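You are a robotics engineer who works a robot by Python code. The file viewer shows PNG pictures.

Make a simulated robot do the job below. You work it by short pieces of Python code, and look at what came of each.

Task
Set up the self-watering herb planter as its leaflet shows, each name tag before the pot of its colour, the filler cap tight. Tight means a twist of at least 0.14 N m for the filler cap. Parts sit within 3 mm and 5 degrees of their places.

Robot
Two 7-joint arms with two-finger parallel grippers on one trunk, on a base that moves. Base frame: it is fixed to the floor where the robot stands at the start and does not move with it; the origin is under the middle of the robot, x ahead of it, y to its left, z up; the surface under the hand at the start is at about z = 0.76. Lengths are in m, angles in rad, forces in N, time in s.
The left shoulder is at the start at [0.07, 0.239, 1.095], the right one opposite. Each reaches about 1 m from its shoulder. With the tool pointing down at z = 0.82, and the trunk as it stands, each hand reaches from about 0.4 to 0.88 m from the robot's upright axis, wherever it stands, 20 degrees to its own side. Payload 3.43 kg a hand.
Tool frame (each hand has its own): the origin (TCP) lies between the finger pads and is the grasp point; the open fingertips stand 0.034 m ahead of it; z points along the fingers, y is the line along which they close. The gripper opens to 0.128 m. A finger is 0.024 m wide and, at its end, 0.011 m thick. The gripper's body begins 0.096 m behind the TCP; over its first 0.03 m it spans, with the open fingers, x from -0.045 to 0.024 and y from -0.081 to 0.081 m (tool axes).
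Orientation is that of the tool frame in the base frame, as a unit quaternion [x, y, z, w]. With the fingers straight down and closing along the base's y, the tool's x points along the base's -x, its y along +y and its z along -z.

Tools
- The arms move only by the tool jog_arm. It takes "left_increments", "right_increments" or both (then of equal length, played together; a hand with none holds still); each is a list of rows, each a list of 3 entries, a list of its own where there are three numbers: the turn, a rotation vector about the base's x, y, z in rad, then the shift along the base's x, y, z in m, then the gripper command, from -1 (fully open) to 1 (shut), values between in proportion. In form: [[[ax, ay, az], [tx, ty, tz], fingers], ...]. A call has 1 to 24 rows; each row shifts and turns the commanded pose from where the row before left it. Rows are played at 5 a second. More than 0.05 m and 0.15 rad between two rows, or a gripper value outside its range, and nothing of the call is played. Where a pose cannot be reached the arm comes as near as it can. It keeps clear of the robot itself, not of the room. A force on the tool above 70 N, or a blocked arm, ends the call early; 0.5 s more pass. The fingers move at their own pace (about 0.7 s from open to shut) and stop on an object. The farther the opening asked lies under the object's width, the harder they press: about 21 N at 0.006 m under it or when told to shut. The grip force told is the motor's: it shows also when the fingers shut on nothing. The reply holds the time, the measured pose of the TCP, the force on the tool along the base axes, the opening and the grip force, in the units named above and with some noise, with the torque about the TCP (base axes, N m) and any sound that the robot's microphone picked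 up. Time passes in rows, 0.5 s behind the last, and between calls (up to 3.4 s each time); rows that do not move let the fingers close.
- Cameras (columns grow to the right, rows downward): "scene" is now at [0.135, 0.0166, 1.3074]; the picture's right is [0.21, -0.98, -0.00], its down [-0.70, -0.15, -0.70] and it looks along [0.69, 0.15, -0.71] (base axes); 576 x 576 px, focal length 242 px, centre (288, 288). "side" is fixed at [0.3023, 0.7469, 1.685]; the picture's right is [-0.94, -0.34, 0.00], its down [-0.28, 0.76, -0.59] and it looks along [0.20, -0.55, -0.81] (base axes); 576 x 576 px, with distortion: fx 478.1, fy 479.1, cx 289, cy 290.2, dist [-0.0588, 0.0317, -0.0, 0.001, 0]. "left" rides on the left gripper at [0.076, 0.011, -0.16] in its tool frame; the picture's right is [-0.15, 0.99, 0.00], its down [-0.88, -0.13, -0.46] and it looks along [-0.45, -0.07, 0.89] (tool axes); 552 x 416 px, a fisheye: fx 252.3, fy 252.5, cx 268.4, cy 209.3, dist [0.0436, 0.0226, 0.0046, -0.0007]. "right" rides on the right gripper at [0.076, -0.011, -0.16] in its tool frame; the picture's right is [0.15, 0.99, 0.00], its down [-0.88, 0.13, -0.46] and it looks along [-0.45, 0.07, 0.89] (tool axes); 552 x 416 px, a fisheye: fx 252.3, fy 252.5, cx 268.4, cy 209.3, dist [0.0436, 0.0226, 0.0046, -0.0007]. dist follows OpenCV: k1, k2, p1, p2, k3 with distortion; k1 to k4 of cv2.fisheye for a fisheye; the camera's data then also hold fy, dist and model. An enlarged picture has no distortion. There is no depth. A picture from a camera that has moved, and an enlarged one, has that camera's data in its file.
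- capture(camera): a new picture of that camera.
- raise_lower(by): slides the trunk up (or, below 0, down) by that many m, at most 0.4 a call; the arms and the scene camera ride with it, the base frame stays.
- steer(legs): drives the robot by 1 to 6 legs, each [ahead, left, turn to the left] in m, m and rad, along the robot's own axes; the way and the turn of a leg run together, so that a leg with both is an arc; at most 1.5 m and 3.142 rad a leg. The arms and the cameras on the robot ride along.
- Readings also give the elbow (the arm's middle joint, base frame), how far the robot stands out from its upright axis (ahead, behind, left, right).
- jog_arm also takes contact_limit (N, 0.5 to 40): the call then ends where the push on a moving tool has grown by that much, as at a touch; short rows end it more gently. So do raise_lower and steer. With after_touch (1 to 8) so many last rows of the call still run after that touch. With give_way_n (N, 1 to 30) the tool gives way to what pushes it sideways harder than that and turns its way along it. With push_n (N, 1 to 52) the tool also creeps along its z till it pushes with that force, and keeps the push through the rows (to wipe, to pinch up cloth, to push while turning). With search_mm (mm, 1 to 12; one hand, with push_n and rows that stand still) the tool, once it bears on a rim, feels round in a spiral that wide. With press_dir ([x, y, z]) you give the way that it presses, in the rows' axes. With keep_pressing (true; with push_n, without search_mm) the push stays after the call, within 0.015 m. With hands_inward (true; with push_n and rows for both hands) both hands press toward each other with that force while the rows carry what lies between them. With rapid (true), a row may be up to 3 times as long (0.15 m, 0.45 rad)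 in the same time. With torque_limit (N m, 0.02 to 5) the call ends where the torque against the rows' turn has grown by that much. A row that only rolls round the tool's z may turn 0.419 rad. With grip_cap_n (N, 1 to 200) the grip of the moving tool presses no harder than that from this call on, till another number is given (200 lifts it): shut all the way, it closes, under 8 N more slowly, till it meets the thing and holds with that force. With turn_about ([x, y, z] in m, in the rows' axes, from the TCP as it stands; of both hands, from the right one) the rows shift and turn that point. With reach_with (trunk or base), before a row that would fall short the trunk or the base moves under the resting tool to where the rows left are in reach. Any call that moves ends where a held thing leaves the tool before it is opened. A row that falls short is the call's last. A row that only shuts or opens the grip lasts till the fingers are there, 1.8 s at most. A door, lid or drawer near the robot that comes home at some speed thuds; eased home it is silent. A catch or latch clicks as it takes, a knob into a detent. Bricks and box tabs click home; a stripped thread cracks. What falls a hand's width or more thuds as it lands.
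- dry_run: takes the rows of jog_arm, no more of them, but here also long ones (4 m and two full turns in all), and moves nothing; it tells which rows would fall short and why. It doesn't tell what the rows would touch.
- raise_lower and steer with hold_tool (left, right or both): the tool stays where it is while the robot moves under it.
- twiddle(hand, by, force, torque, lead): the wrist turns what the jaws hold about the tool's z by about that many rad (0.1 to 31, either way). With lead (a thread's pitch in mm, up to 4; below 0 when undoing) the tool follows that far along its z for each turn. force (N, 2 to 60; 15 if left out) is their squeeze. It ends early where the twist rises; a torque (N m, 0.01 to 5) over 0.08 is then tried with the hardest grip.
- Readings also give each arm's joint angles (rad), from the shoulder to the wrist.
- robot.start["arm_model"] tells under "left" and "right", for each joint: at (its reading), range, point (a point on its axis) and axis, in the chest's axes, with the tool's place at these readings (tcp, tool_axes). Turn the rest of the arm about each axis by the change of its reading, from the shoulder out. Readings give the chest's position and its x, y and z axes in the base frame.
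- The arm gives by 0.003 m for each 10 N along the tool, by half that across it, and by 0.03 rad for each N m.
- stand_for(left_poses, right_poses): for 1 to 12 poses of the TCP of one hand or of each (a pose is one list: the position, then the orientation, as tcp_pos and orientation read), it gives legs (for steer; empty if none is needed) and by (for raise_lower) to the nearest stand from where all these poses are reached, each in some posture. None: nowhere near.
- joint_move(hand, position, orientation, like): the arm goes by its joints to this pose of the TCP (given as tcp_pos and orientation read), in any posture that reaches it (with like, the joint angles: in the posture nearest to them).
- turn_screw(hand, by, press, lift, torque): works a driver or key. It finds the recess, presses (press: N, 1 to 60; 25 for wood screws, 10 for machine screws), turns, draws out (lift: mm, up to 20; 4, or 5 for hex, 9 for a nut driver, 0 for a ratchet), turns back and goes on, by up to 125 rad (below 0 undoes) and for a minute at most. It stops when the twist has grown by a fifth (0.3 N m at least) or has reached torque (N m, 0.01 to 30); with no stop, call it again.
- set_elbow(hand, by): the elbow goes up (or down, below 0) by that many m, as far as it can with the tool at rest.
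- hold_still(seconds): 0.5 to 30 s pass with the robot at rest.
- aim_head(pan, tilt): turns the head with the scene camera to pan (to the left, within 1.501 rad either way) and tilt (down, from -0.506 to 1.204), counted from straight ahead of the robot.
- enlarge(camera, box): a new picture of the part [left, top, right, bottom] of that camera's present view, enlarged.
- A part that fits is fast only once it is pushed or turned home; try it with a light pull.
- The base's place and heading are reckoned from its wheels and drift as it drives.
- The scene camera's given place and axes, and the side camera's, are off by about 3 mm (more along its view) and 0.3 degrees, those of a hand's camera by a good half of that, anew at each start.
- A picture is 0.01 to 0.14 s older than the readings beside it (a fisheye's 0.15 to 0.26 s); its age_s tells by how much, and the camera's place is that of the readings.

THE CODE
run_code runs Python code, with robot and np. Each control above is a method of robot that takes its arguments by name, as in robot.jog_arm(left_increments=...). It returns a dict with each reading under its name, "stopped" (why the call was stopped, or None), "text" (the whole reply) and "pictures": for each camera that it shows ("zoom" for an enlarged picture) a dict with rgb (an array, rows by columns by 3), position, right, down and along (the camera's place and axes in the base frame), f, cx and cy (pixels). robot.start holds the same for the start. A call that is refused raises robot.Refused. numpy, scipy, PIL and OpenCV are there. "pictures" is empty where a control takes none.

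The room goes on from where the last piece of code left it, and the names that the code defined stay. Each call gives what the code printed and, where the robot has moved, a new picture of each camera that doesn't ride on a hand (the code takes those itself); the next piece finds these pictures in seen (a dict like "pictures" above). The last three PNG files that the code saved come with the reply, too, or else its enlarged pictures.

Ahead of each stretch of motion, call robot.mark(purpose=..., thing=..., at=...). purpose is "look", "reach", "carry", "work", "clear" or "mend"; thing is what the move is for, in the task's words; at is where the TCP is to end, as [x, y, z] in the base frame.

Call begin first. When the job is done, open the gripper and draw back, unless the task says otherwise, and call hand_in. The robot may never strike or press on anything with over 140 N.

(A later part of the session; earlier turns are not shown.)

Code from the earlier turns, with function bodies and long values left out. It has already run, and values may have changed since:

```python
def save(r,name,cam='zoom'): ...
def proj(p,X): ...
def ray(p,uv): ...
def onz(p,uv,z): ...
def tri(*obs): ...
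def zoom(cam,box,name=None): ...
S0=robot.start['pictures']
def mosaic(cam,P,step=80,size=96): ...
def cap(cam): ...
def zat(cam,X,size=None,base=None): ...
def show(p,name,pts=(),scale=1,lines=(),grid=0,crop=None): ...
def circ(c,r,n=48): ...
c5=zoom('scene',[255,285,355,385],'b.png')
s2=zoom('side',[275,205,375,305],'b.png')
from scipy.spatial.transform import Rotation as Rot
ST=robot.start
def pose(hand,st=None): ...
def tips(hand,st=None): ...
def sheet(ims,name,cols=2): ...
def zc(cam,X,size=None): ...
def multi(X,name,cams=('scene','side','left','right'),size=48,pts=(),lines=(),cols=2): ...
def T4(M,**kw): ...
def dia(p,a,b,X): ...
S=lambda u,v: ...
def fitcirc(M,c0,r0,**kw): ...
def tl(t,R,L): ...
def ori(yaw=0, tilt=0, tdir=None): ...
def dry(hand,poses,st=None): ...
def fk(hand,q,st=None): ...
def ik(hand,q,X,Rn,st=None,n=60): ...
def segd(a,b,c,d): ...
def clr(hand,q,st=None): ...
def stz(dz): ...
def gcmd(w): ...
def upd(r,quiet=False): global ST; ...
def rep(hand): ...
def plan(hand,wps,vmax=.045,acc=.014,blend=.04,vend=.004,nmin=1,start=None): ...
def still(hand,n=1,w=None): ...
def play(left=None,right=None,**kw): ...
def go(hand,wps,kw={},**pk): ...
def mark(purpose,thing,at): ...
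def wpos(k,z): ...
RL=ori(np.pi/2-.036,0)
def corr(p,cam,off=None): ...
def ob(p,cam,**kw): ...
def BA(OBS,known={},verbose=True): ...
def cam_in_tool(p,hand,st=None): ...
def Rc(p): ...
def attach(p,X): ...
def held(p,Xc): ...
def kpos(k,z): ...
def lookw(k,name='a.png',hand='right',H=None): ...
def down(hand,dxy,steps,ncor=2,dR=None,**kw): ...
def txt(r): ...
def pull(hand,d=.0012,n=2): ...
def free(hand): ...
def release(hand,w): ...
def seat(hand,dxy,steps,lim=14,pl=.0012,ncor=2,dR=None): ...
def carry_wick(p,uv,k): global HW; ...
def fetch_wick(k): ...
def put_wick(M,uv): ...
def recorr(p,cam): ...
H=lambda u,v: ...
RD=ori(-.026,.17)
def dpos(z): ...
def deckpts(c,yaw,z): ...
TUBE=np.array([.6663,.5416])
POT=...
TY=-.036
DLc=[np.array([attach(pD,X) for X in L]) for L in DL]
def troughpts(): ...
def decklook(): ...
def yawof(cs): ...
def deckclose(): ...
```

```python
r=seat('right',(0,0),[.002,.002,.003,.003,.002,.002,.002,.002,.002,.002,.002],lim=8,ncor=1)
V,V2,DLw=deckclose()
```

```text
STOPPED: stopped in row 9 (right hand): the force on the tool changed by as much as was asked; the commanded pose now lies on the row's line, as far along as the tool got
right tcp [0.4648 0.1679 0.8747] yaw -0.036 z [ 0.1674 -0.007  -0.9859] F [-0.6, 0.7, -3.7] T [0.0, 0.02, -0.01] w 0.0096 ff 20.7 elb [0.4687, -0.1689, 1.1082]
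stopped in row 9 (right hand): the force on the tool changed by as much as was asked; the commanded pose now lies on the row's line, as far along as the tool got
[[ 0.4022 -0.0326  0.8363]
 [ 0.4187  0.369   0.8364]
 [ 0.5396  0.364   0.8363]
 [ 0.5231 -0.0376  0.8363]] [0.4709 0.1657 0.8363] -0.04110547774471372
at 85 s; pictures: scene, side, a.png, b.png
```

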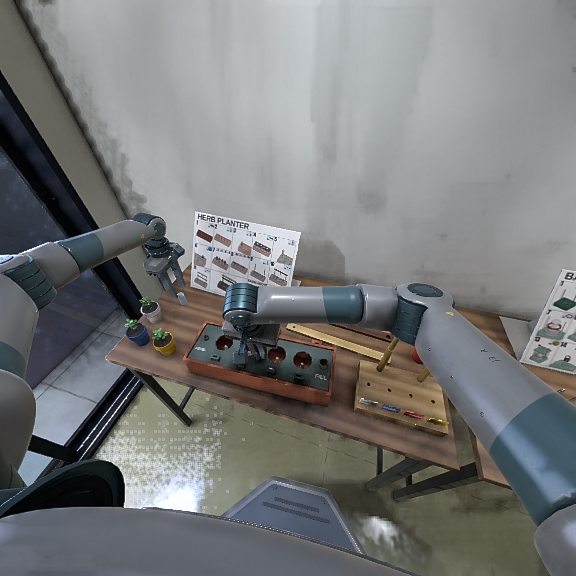

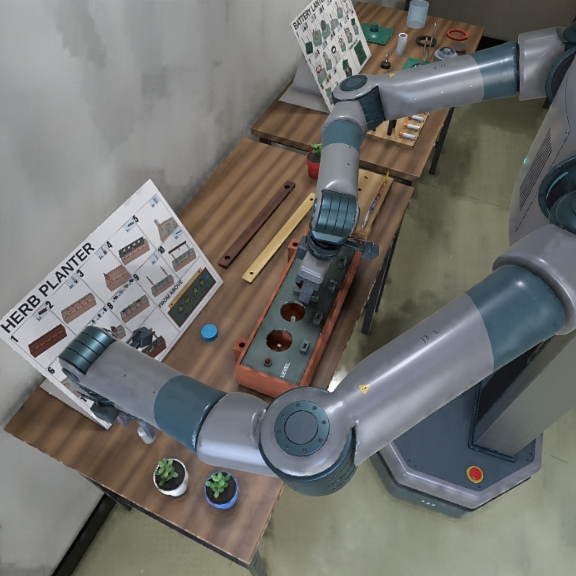

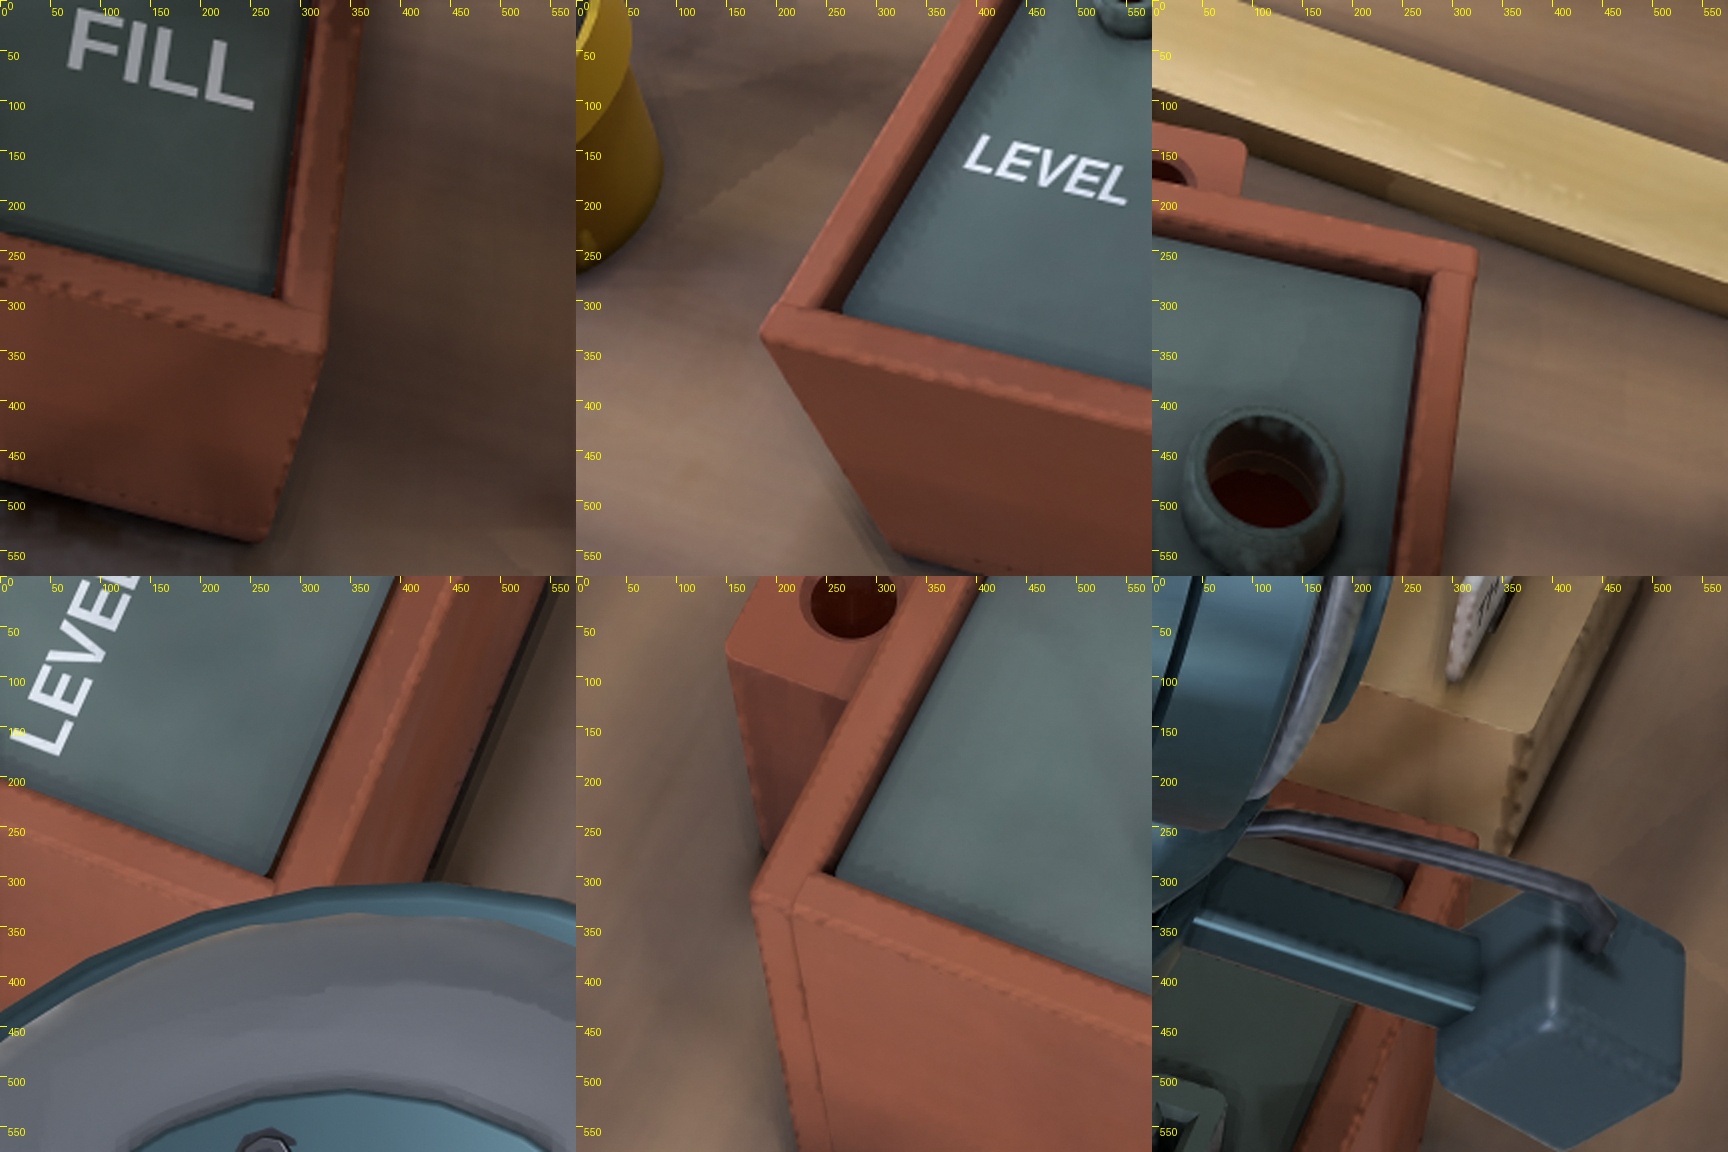

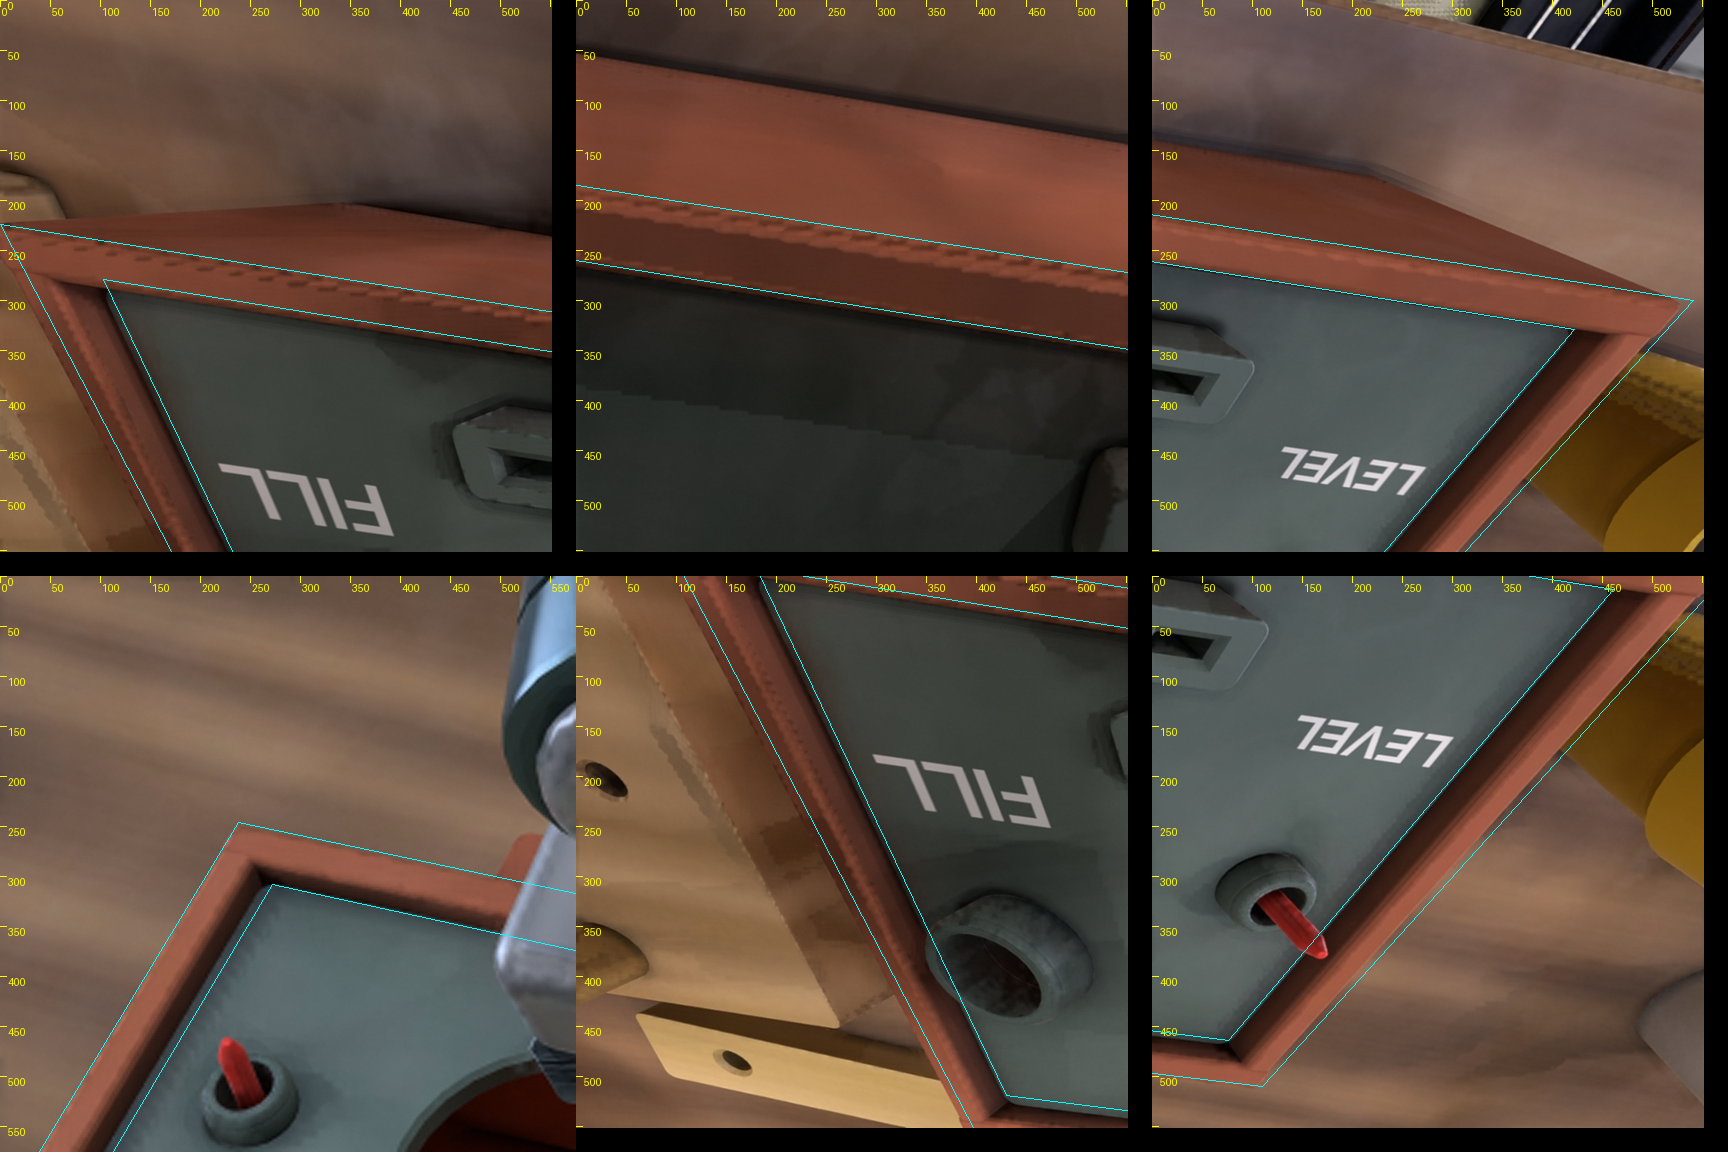

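```python
mark('work','deck',pose('right')[0])
r=seat('right',(0,0),[.002]*7,lim=22,ncor=1)
```

```text
STOPPED: stopped in row 6 (right hand): the force on the tool changed by as much as was asked; the commanded pose now lies on the row's line, as far along as the tool got
right tcp [0.4647 0.1683 0.8747] yaw -0.036 z [ 0.1693 -0.007  -0.9855] F [1.0, 0.8, 0.3] T [0.0, -0.12, 0.0] w 0.0096 ff 21.4 elb [0.4687, -0.1672, 1.1108]
stopped in row 6 (right hand): the force on the tool changed by as much as was asked; the commanded pose now lies on the row's line, as far along as the tool got
at 87 s; pictures: scene, side
```

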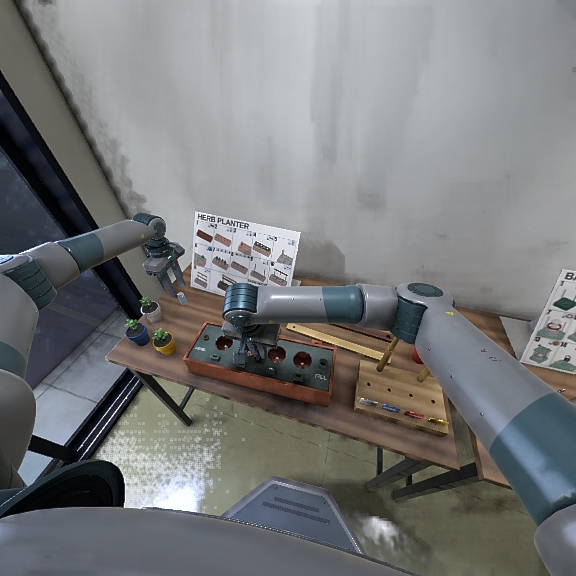

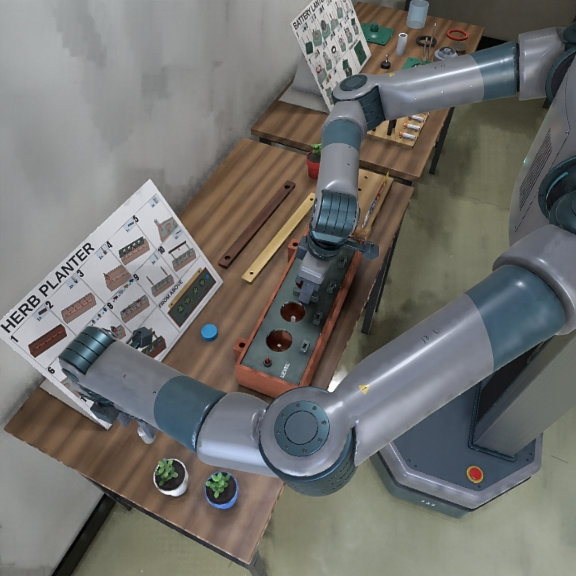

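```python
print('ledge',tri((corr(s2,'side'),(221,142)),(corr(c5,'scene'),(493,191))))
g=zc('left',np.r_[TUBE,.8],100); Xt=onz(g,(270,279),.8085); print('tube',Xt, 'z-lag unknown; left tcp',pose('left')[0]); show(g,'b.png',grid=50,pts=[Xt],lines=tips('left'))
RP=ori(.6,0)
q=ST['right_joint angles']
for X,Rn in [([.465,.168,.94],RD),([.55,.0,.95],ori(.3,.08)),([.62,-.13,.95],RP),([.6,-.311,.93],RP),([.6,-.311,.841],RP),([.6,-.311,.95],RP),([.62,-.13,.95],RP),([.479,.047,.95],ori(.95)),([.479,.047,.874],ori(.95))]:
    q,e=ik('right',q,np.array(X),Rn); P=fk('right',q)[0]; print(X,round(e,4),q.round(2),P[3],clr('right',q).round(3))
```

```text
ledge (array([ 0.5206, -0.0349,  0.8337]), array([0.0018, 0.0018]))
tube [0.6663 0.5404 0.8085] z-lag unknown; left tcp [0.6675 0.5429 0.8573]
[0.465, 0.168, 0.94] 0.0 [ 1.31 -0.1  -1.53  1.75 -1.98  1.72 -1.31] [ 0.4793 -0.1637  1.1452] 0.146
[0.55, 0.0, 0.95] 0.0 [ 1.36  0.31 -1.49  1.84 -1.84  1.61 -1.94] [ 0.4789 -0.3392  1.1689] 0.168
[0.62, -0.13, 0.95] 0.0 [ 1.39  0.52 -1.49  1.68 -1.73  1.58 -2.6 ] [ 0.4519 -0.4234  1.1881] 0.183
[0.6, -0.311, 0.93] 0.0 [ 1.34  0.88 -1.48  1.76 -1.73  1.51 -2.87] [ 0.3602 -0.5481  1.1915] 0.183
[0.6, -0.311, 0.841] 0.0 [ 1.22  0.85 -1.53  1.68 -1.83  1.37 -2.89] [ 0.3599 -0.5374  1.1511] 0.114
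[0.6, -0.311, 0.95] 0.0 [ 1.37  0.89 -1.47  1.77 -1.7   1.54 -2.86] [ 0.3606 -0.5494  1.2005] 0.2
[0.62, -0.13, 0.95] 0.0 [ 1.39  0.52 -1.49  1.68 -1.73  1.58 -2.6 ] [ 0.4519 -0.4234  1.1882] 0.183
[0.479, 0.047, 0.95] 0.0001 [ 1.38  0.2  -1.54  1.9  -1.75  1.63 -2.4 ] [ 0.4888 -0.2909  1.1732] 0.17
[0.479, 0.047, 0.874] 0.0 [ 1.27  0.2  -1.62  1.85 -1.88  1.55 -2.43] [ 0.4776 -0.2907  1.1284] 0.124
at 87 s; pictures: b.png
```

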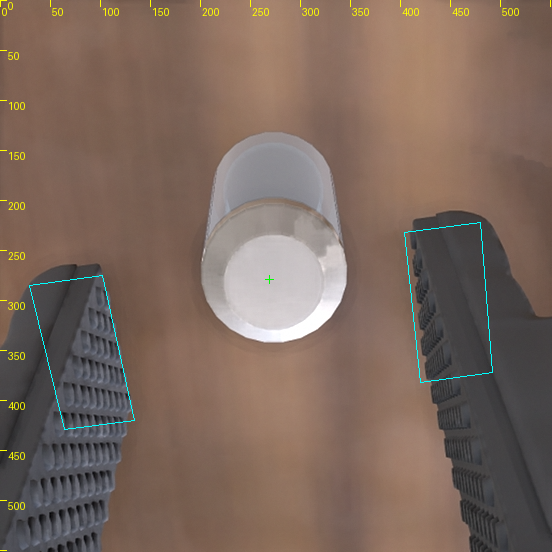

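```python
CT={}
for h in('left','right'):
    t0,R0_=pose(h,robot.start); CT[h]=(R0_.T@(S0[h]['position']-t0),R0_.T@Rc(S0[h]))
def cpose(h,p=None):
    p=(p.get('raw',p) if p else cap(h)); R=Rot.from_matrix(Rc(p)@CT[h][1].T).as_matrix(); return p['position']-R@CT[h][0],R
def tipsc(h,p=None):
    t,R=cpose(h,p); w=ST[h+'_gripper_width']/2
    return [[t+R@np.array(q) for q in [(-.012,s*w,.034),(.012,s*w,.034),(.012,s*(w+.011),.034),(-.012,s*(w+.011),.034),(-.012,s*w,.034)]] for s in(-1,1)]
print(cpose('left')[0],pose('left')[0],cpose('right')[0],pose('right')[0])
RP=ori(.5,0); TUBE=np.array([.666,.5408])
mark('clear','deck',pose('right')[0]+[0,0,.05]); release('right',.03)
t,R=cpose('right')
mark('reach','sight tube',np.r_[TUBE,.81])
rr=plan('right',[(np.r_[t[:2],.95],None,.034),([.625,-.11,.95],ori(.35,.04),.06),(np.r_[POT['red'],.94],RP,.078)],blend=[.04,.1],start=(t,R))
ll=plan('left',[(np.r_[TUBE,.81],RL,.036)],vmax=.015,start=cpose('left'))
ll=ll+still('left',1,.036)+still('left',4,.014)
play(left=ll,right=rr+still('right',1,.078)); rep('left'); rep('right')
pT=zc('left',np.r_[TUBE,.8],120)
DC=np.array([.4712,.1670]); ZDK=.8365
def dk(x,y,dz=0): return np.r_[DC,ZDK]+Rot.from_rotvec([0,0,TY]).as_matrix()@[x,y,dz]
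DLw=deckpts(DC,TY,ZDK)
a=zc('scene',dk(0,.11),96); b=zc('scene',dk(0,-.11),96); c=zc('side',dk(0,.1),110); d=zc('side',dk(0,-.1),110); e=zc('right',np.r_[POT['red'],.82],140)
sheet([show(pT,None,grid=50,lines=tipsc('left'))]+[show(q,None,grid=50,lines=DLw) for q in(a,b,c,d)]+[show(e,None,grid=50,lines=[circ(np.r_[POT['red'],.822],.029)]+tipsc('right'))],'a.png',3)
```

```text
[0.6668 0.5409 0.8575] [0.6675 0.5429 0.8573] [0.4658 0.1652 0.8755] [0.4647 0.1683 0.8747]
left tcp [0.6659 0.5421 0.8102] yaw 1.534 z [ 0.0014 -0.0014 -1.    ] F [-1.2, 0.5, 0.5] T [0.02, 0.02, 0.02] w 0.0222 ff 18.5 elb [0.3365, 0.5565, 1.1409]
right tcp [ 0.5987 -0.3085  0.9402] yaw 0.499 z [ 0.0024 -0.0014 -1.    ] F [-0.5, -0.4, -0.3] T [0.0, -0.02, 0.02] w 0.0778 ff 0.0 elb [0.3577, -0.5529, 1.1965]
at 91 s; pictures: scene, side, a.png
```

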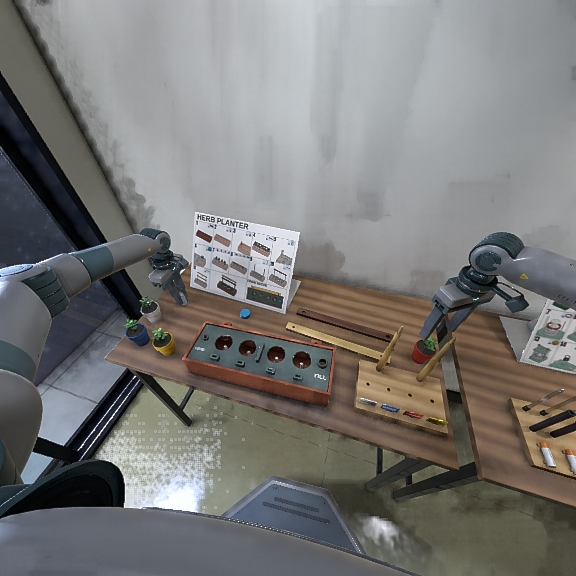

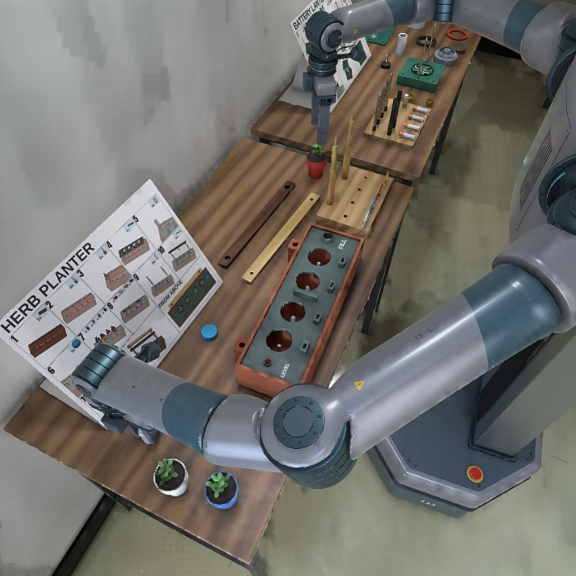

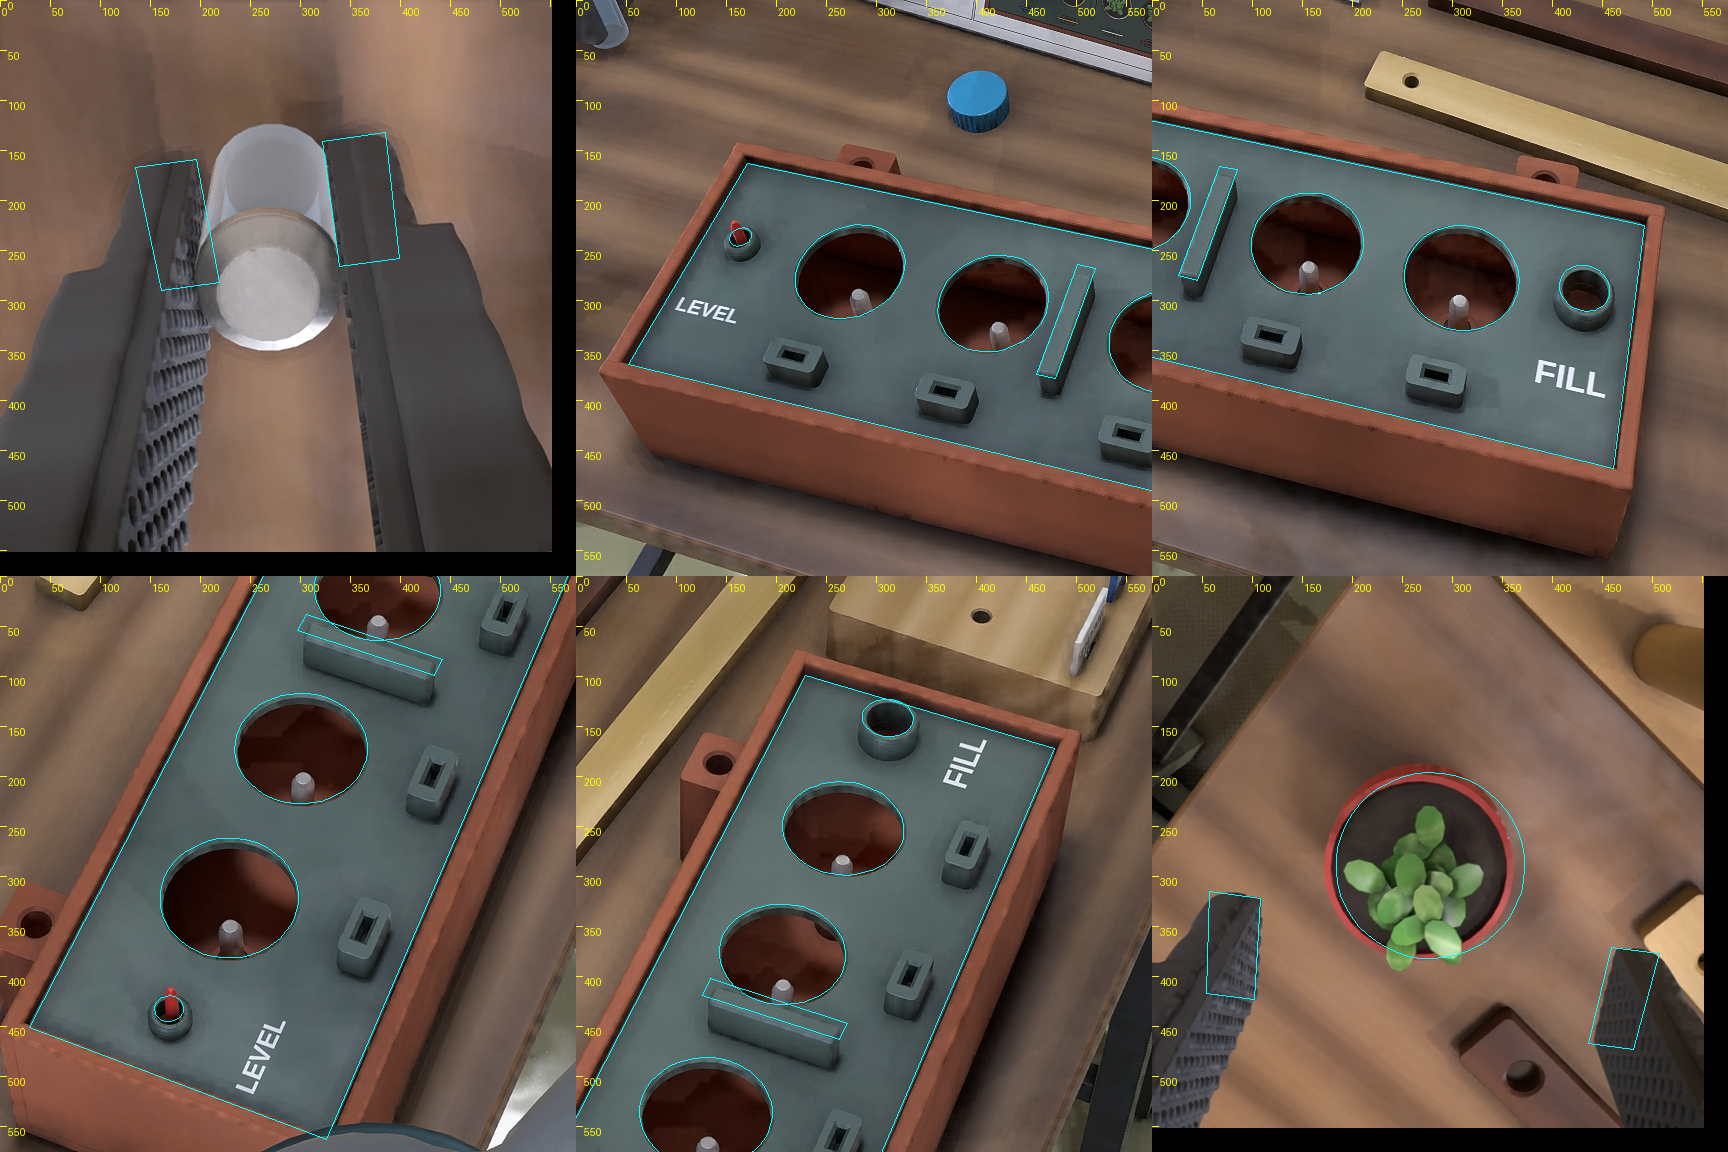

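```python
Xt=onz(pT,(268,292),.8085); HT=attach(pT,Xt-[0,0,.049]); t,R=cpose('left'); print(Xt,t)
BOSS=tri((a,(739-576,237)),(c,(169,1009-576)))[0]; NECK=tri((b,(1584-1152,288)),(d,(888-576,719-576)))[0]; print(BOSS,dk(.0125,.178,.009),NECK,dk(.0125,-.177,.0145))
tg=BOSS[:2]+(t-Xt)[:2]
mark('carry','sight tube',np.r_[tg,.887])
rows=plan('left',[(np.r_[t[:2],.945],None,None),(np.r_[tg,.95],RL,None),(np.r_[tg,.916],None,None)],blend=[.05,.025],start=(t,R))
play(left=rows+still('left',1)); rep('left')
def lookh(hand,X,H,rad,name='a.png',size=110,hr=None):
    p=zc(hand,X,size); Xh=held(p,H); out={hand:p}; L=[circ(X,rad),circ(Xh,hr or rad)]; ims=[show(p,None,grid=50,pts=[X],lines=L)]
    for c in('scene','side'):
        out[c]=zc(c,X+[0,0,.015],48); ims.append(show(out[c],None,grid=50,pts=[X],lines=L))
    sheet(ims,name,3); print('held',Xh,'target',X); return out
M=lookh('left',BOSS,HT,.0054,hr=.0118)
```

```text
[0.6664 0.5409 0.8085] [0.6661 0.5404 0.8109]
[0.4898 0.3449 0.846 ] [0.4901 0.3444 0.8455] [ 0.4773 -0.01    0.8507] [ 0.4773 -0.0103  0.851 ]
left tcp [0.4897 0.3459 0.9156] yaw 1.537 z [-0.007   0.0015 -1.    ] F [0.5, 0.1, -0.2] T [0.02, 0.04, 0.0] w 0.0222 ff 18.0 elb [0.2759, 0.6068, 1.1824]
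held [0.4891 0.3458 0.8639] target [0.4898 0.3449 0.846 ]
at 94 s; pictures: scene, side, a.png
```

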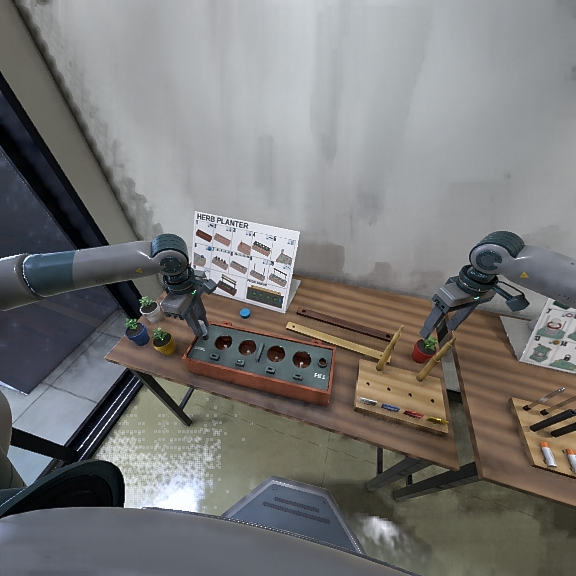

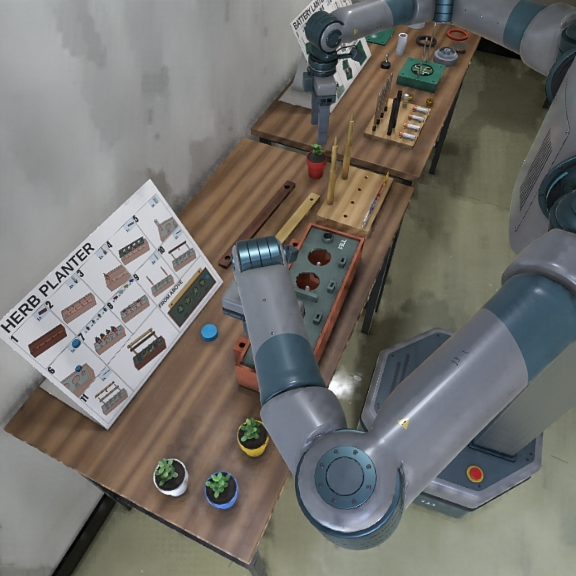

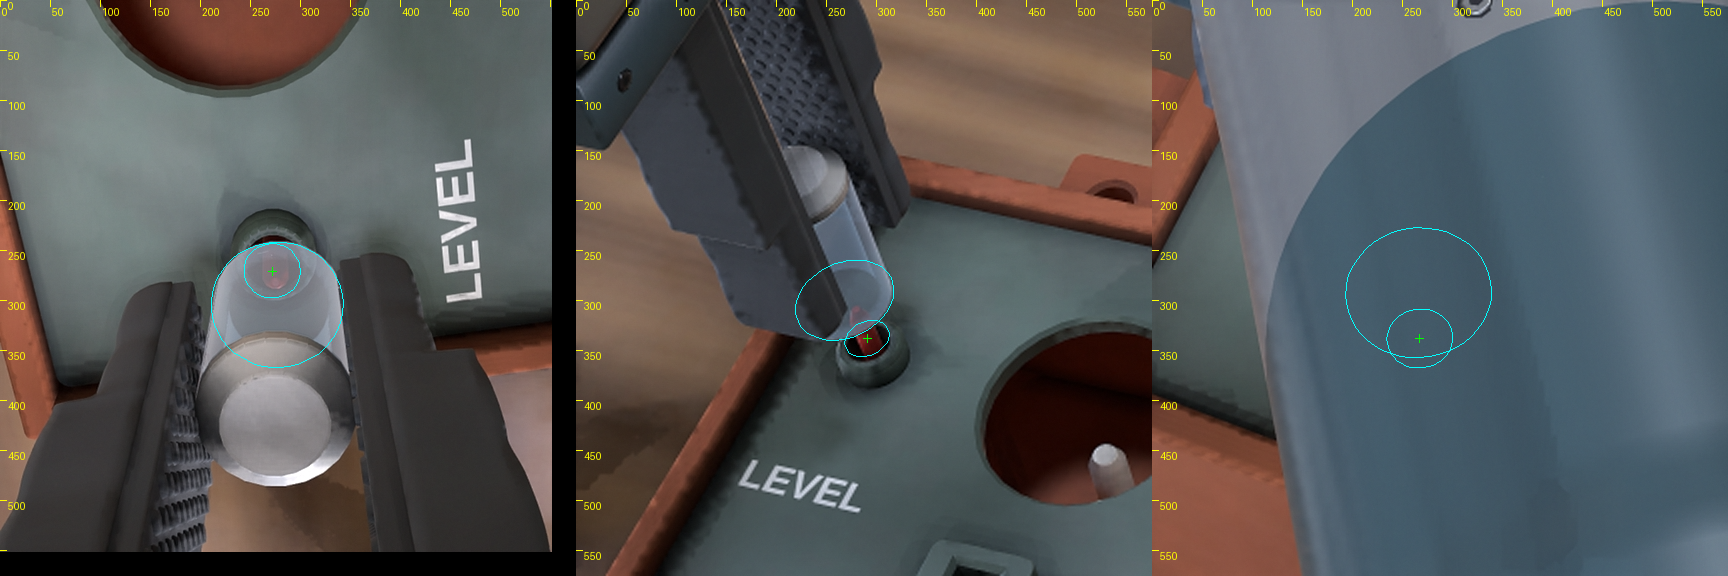

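```python
p=zc('left',BOSS,60); L=DLw+[circ(BOSS,.0054),circ(BOSS-[0,0,.0095],.0085),circ(BOSS-[0,0,.002],.0085),circ(held(p,HT),.0118)]
p2=zc('scene',BOSS+[0,0,.01],24); p3=zc('left',dk(0,.12),200)
sheet([show(q,None,grid=50,lines=L) for q in(p,p2,p3)]+[show(q,None) for q in(p,p2)],'a.png',3)
```

```text
at 94 s; pictures: a.png
```

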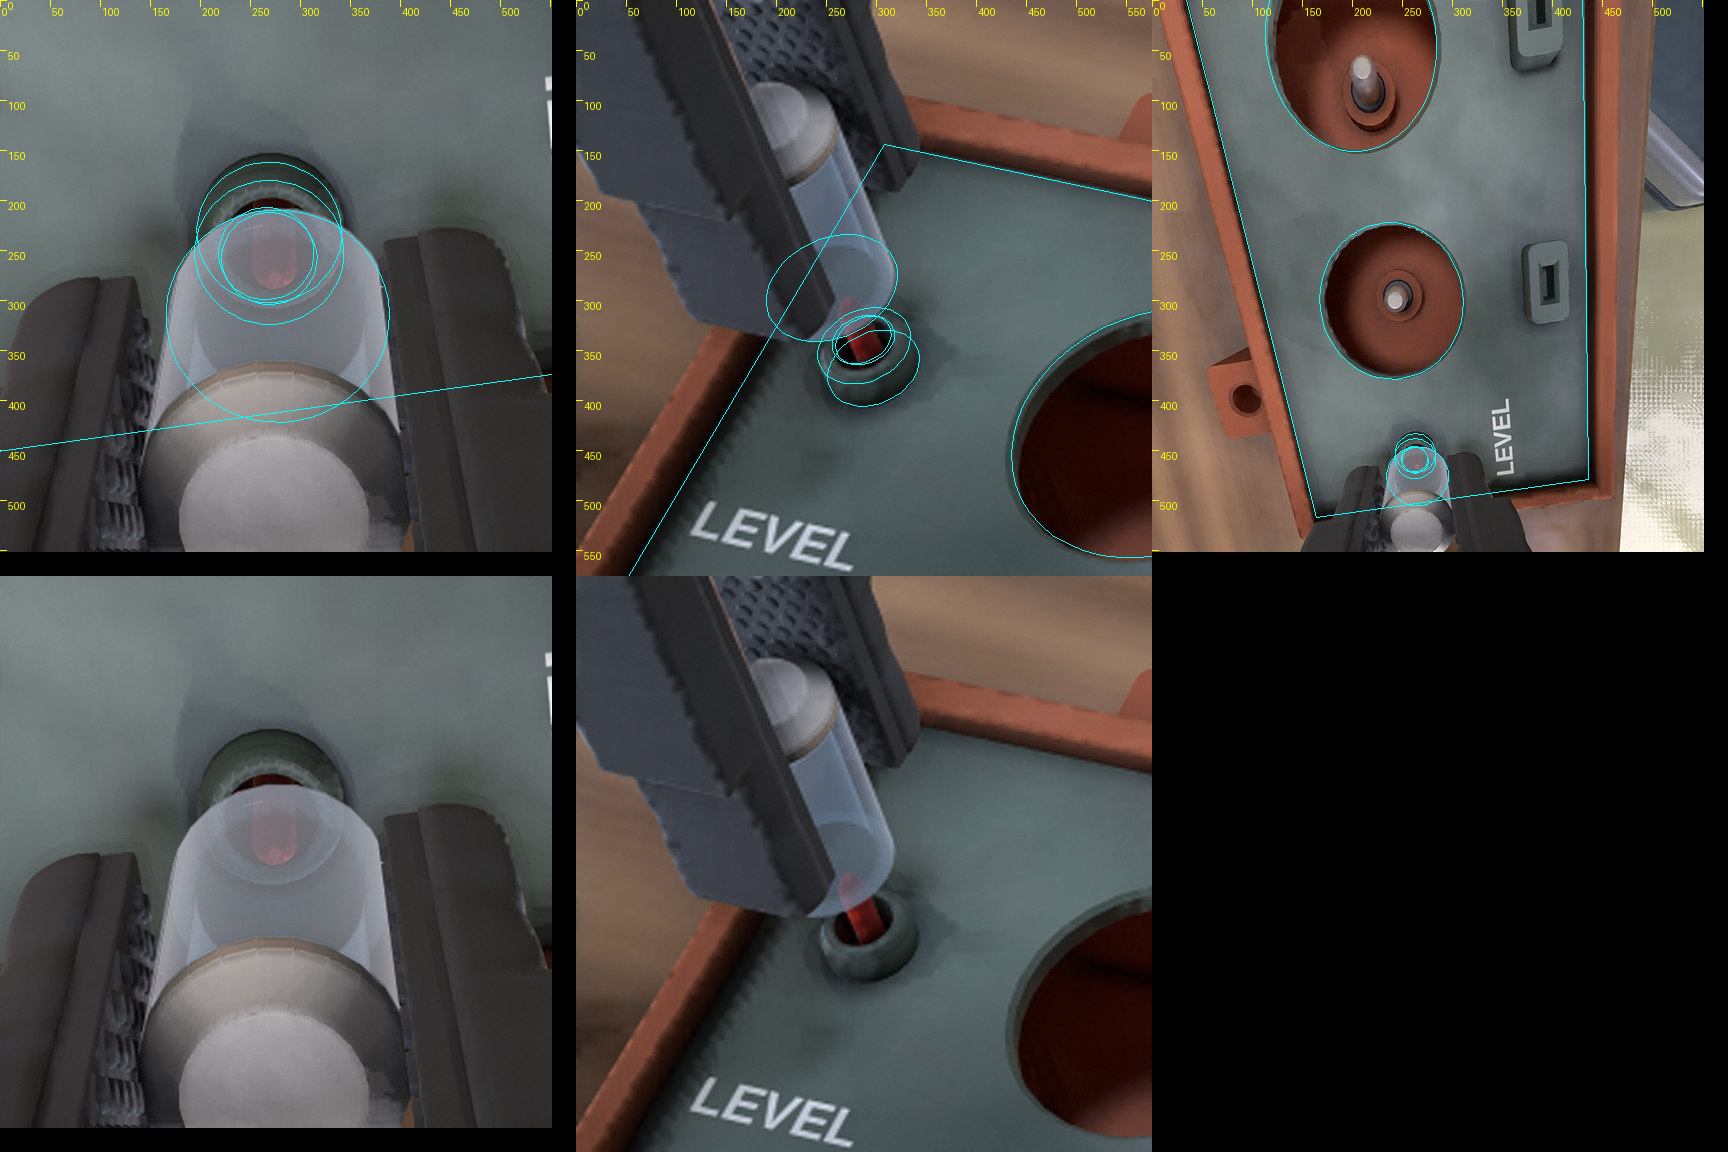

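```python
r=seat('left',(.0006,-.0014),[.004,.004,.004,.003,.002,.002,.002,.002,.002,.002,.002,.002,.002,.002,.002],lim=14)
M=lookh('left',BOSS,HT,.0054,hr=.0118)
```

```text
STOPPED: stopped in row 15 (left hand): the force on the tool changed by as much as was asked; the commanded pose now lies on the row's line, as far along as the tool got
left tcp [0.4887 0.3442 0.8897] yaw 1.534 z [-0.007   0.0015 -1.    ] F [-2.9, 0.9, 2.2] T [-0.03, -0.03, -0.02] w 0.0222 ff 18.1 elb [0.2794, 0.6069, 1.1679]
heard: snap | stopped in row 15 (left hand): the force on the tool changed by as much as was asked; the commanded pose now lies on the row's line, as far along as the tool got
held [0.489  0.3451 0.8376] target [0.4898 0.3449 0.846 ]
at 98 s; pictures: scene, side, a.png
```

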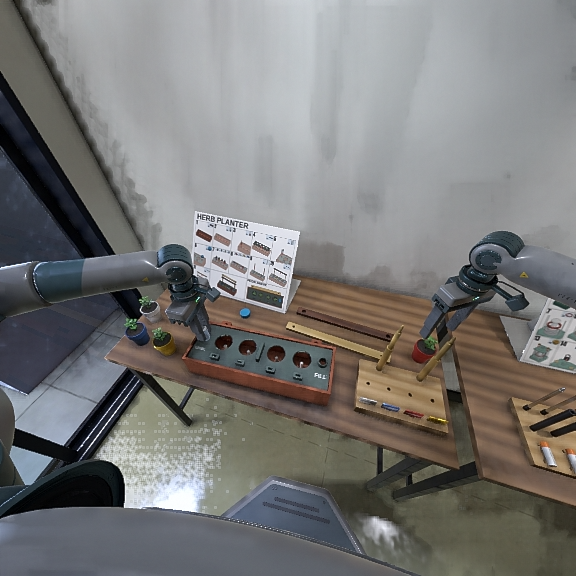

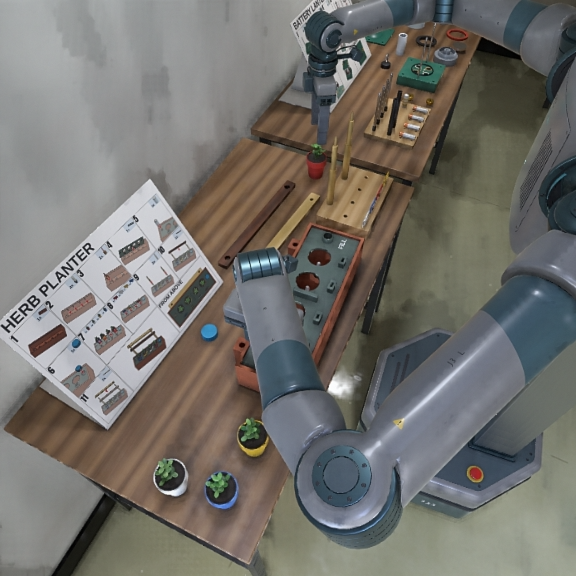

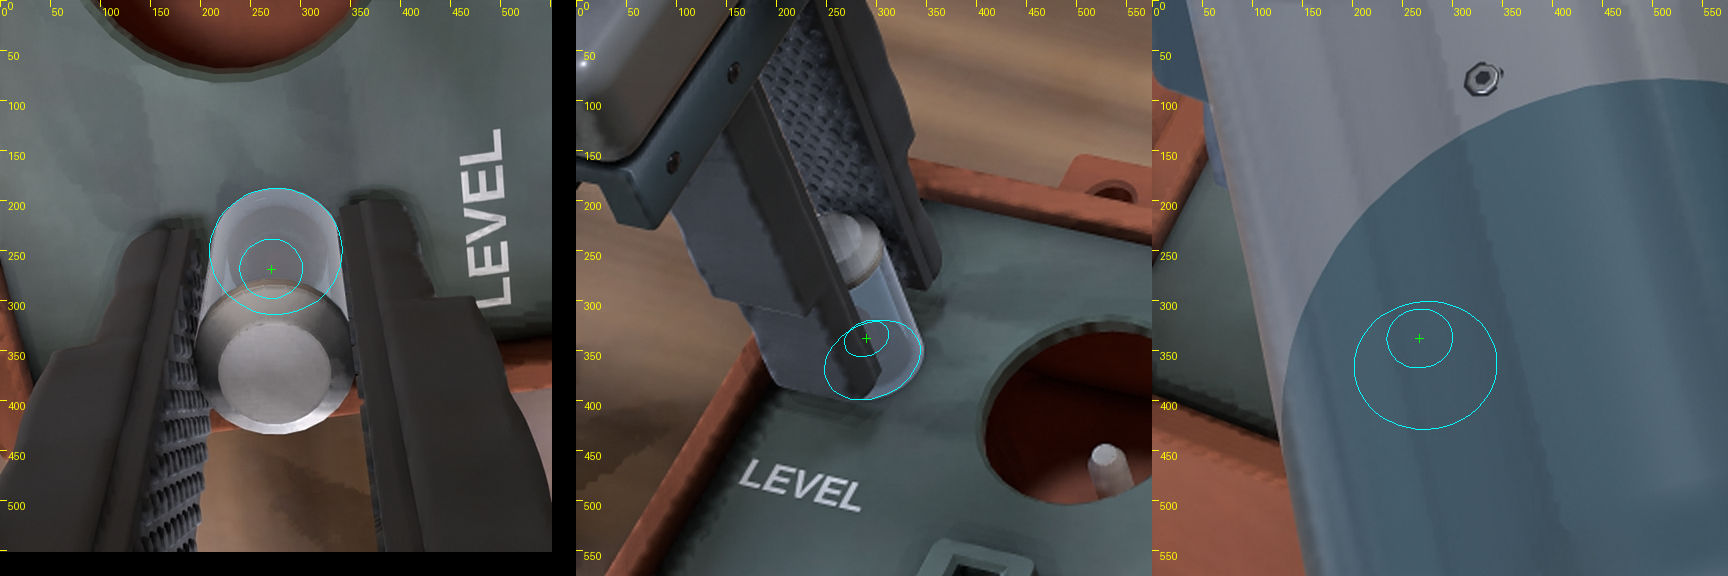

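```python
mark('work','sight tube',pose('left')[0]); pull('left',.0017,1)
CAP=np.array([.6553,.2852,.7752])
a=zc('scene',CAP,32); b=zc('side',CAP,48); c=zc('left',CAP,80)
sheet([show(q,None,grid=50,lines=[circ(CAP,.018)]) for q in(a,b,c)],'a.png',3)
```

```text
left tcp [0.4886 0.3442 0.8902] yaw 1.534 z [-0.0042  0.0015 -1.    ] F [-1.6, 0.4, -1.6] T [0.05, -0.04, 0.03] w 0.0222 ff 18.2 elb [0.276, 0.6041, 1.1669]
left_mean force: [-1.13, 0.04, -1.47] | right_mean force: [-0.11, -0.15, 0.0]
at 99 s; pictures: scene, side, a.png
```

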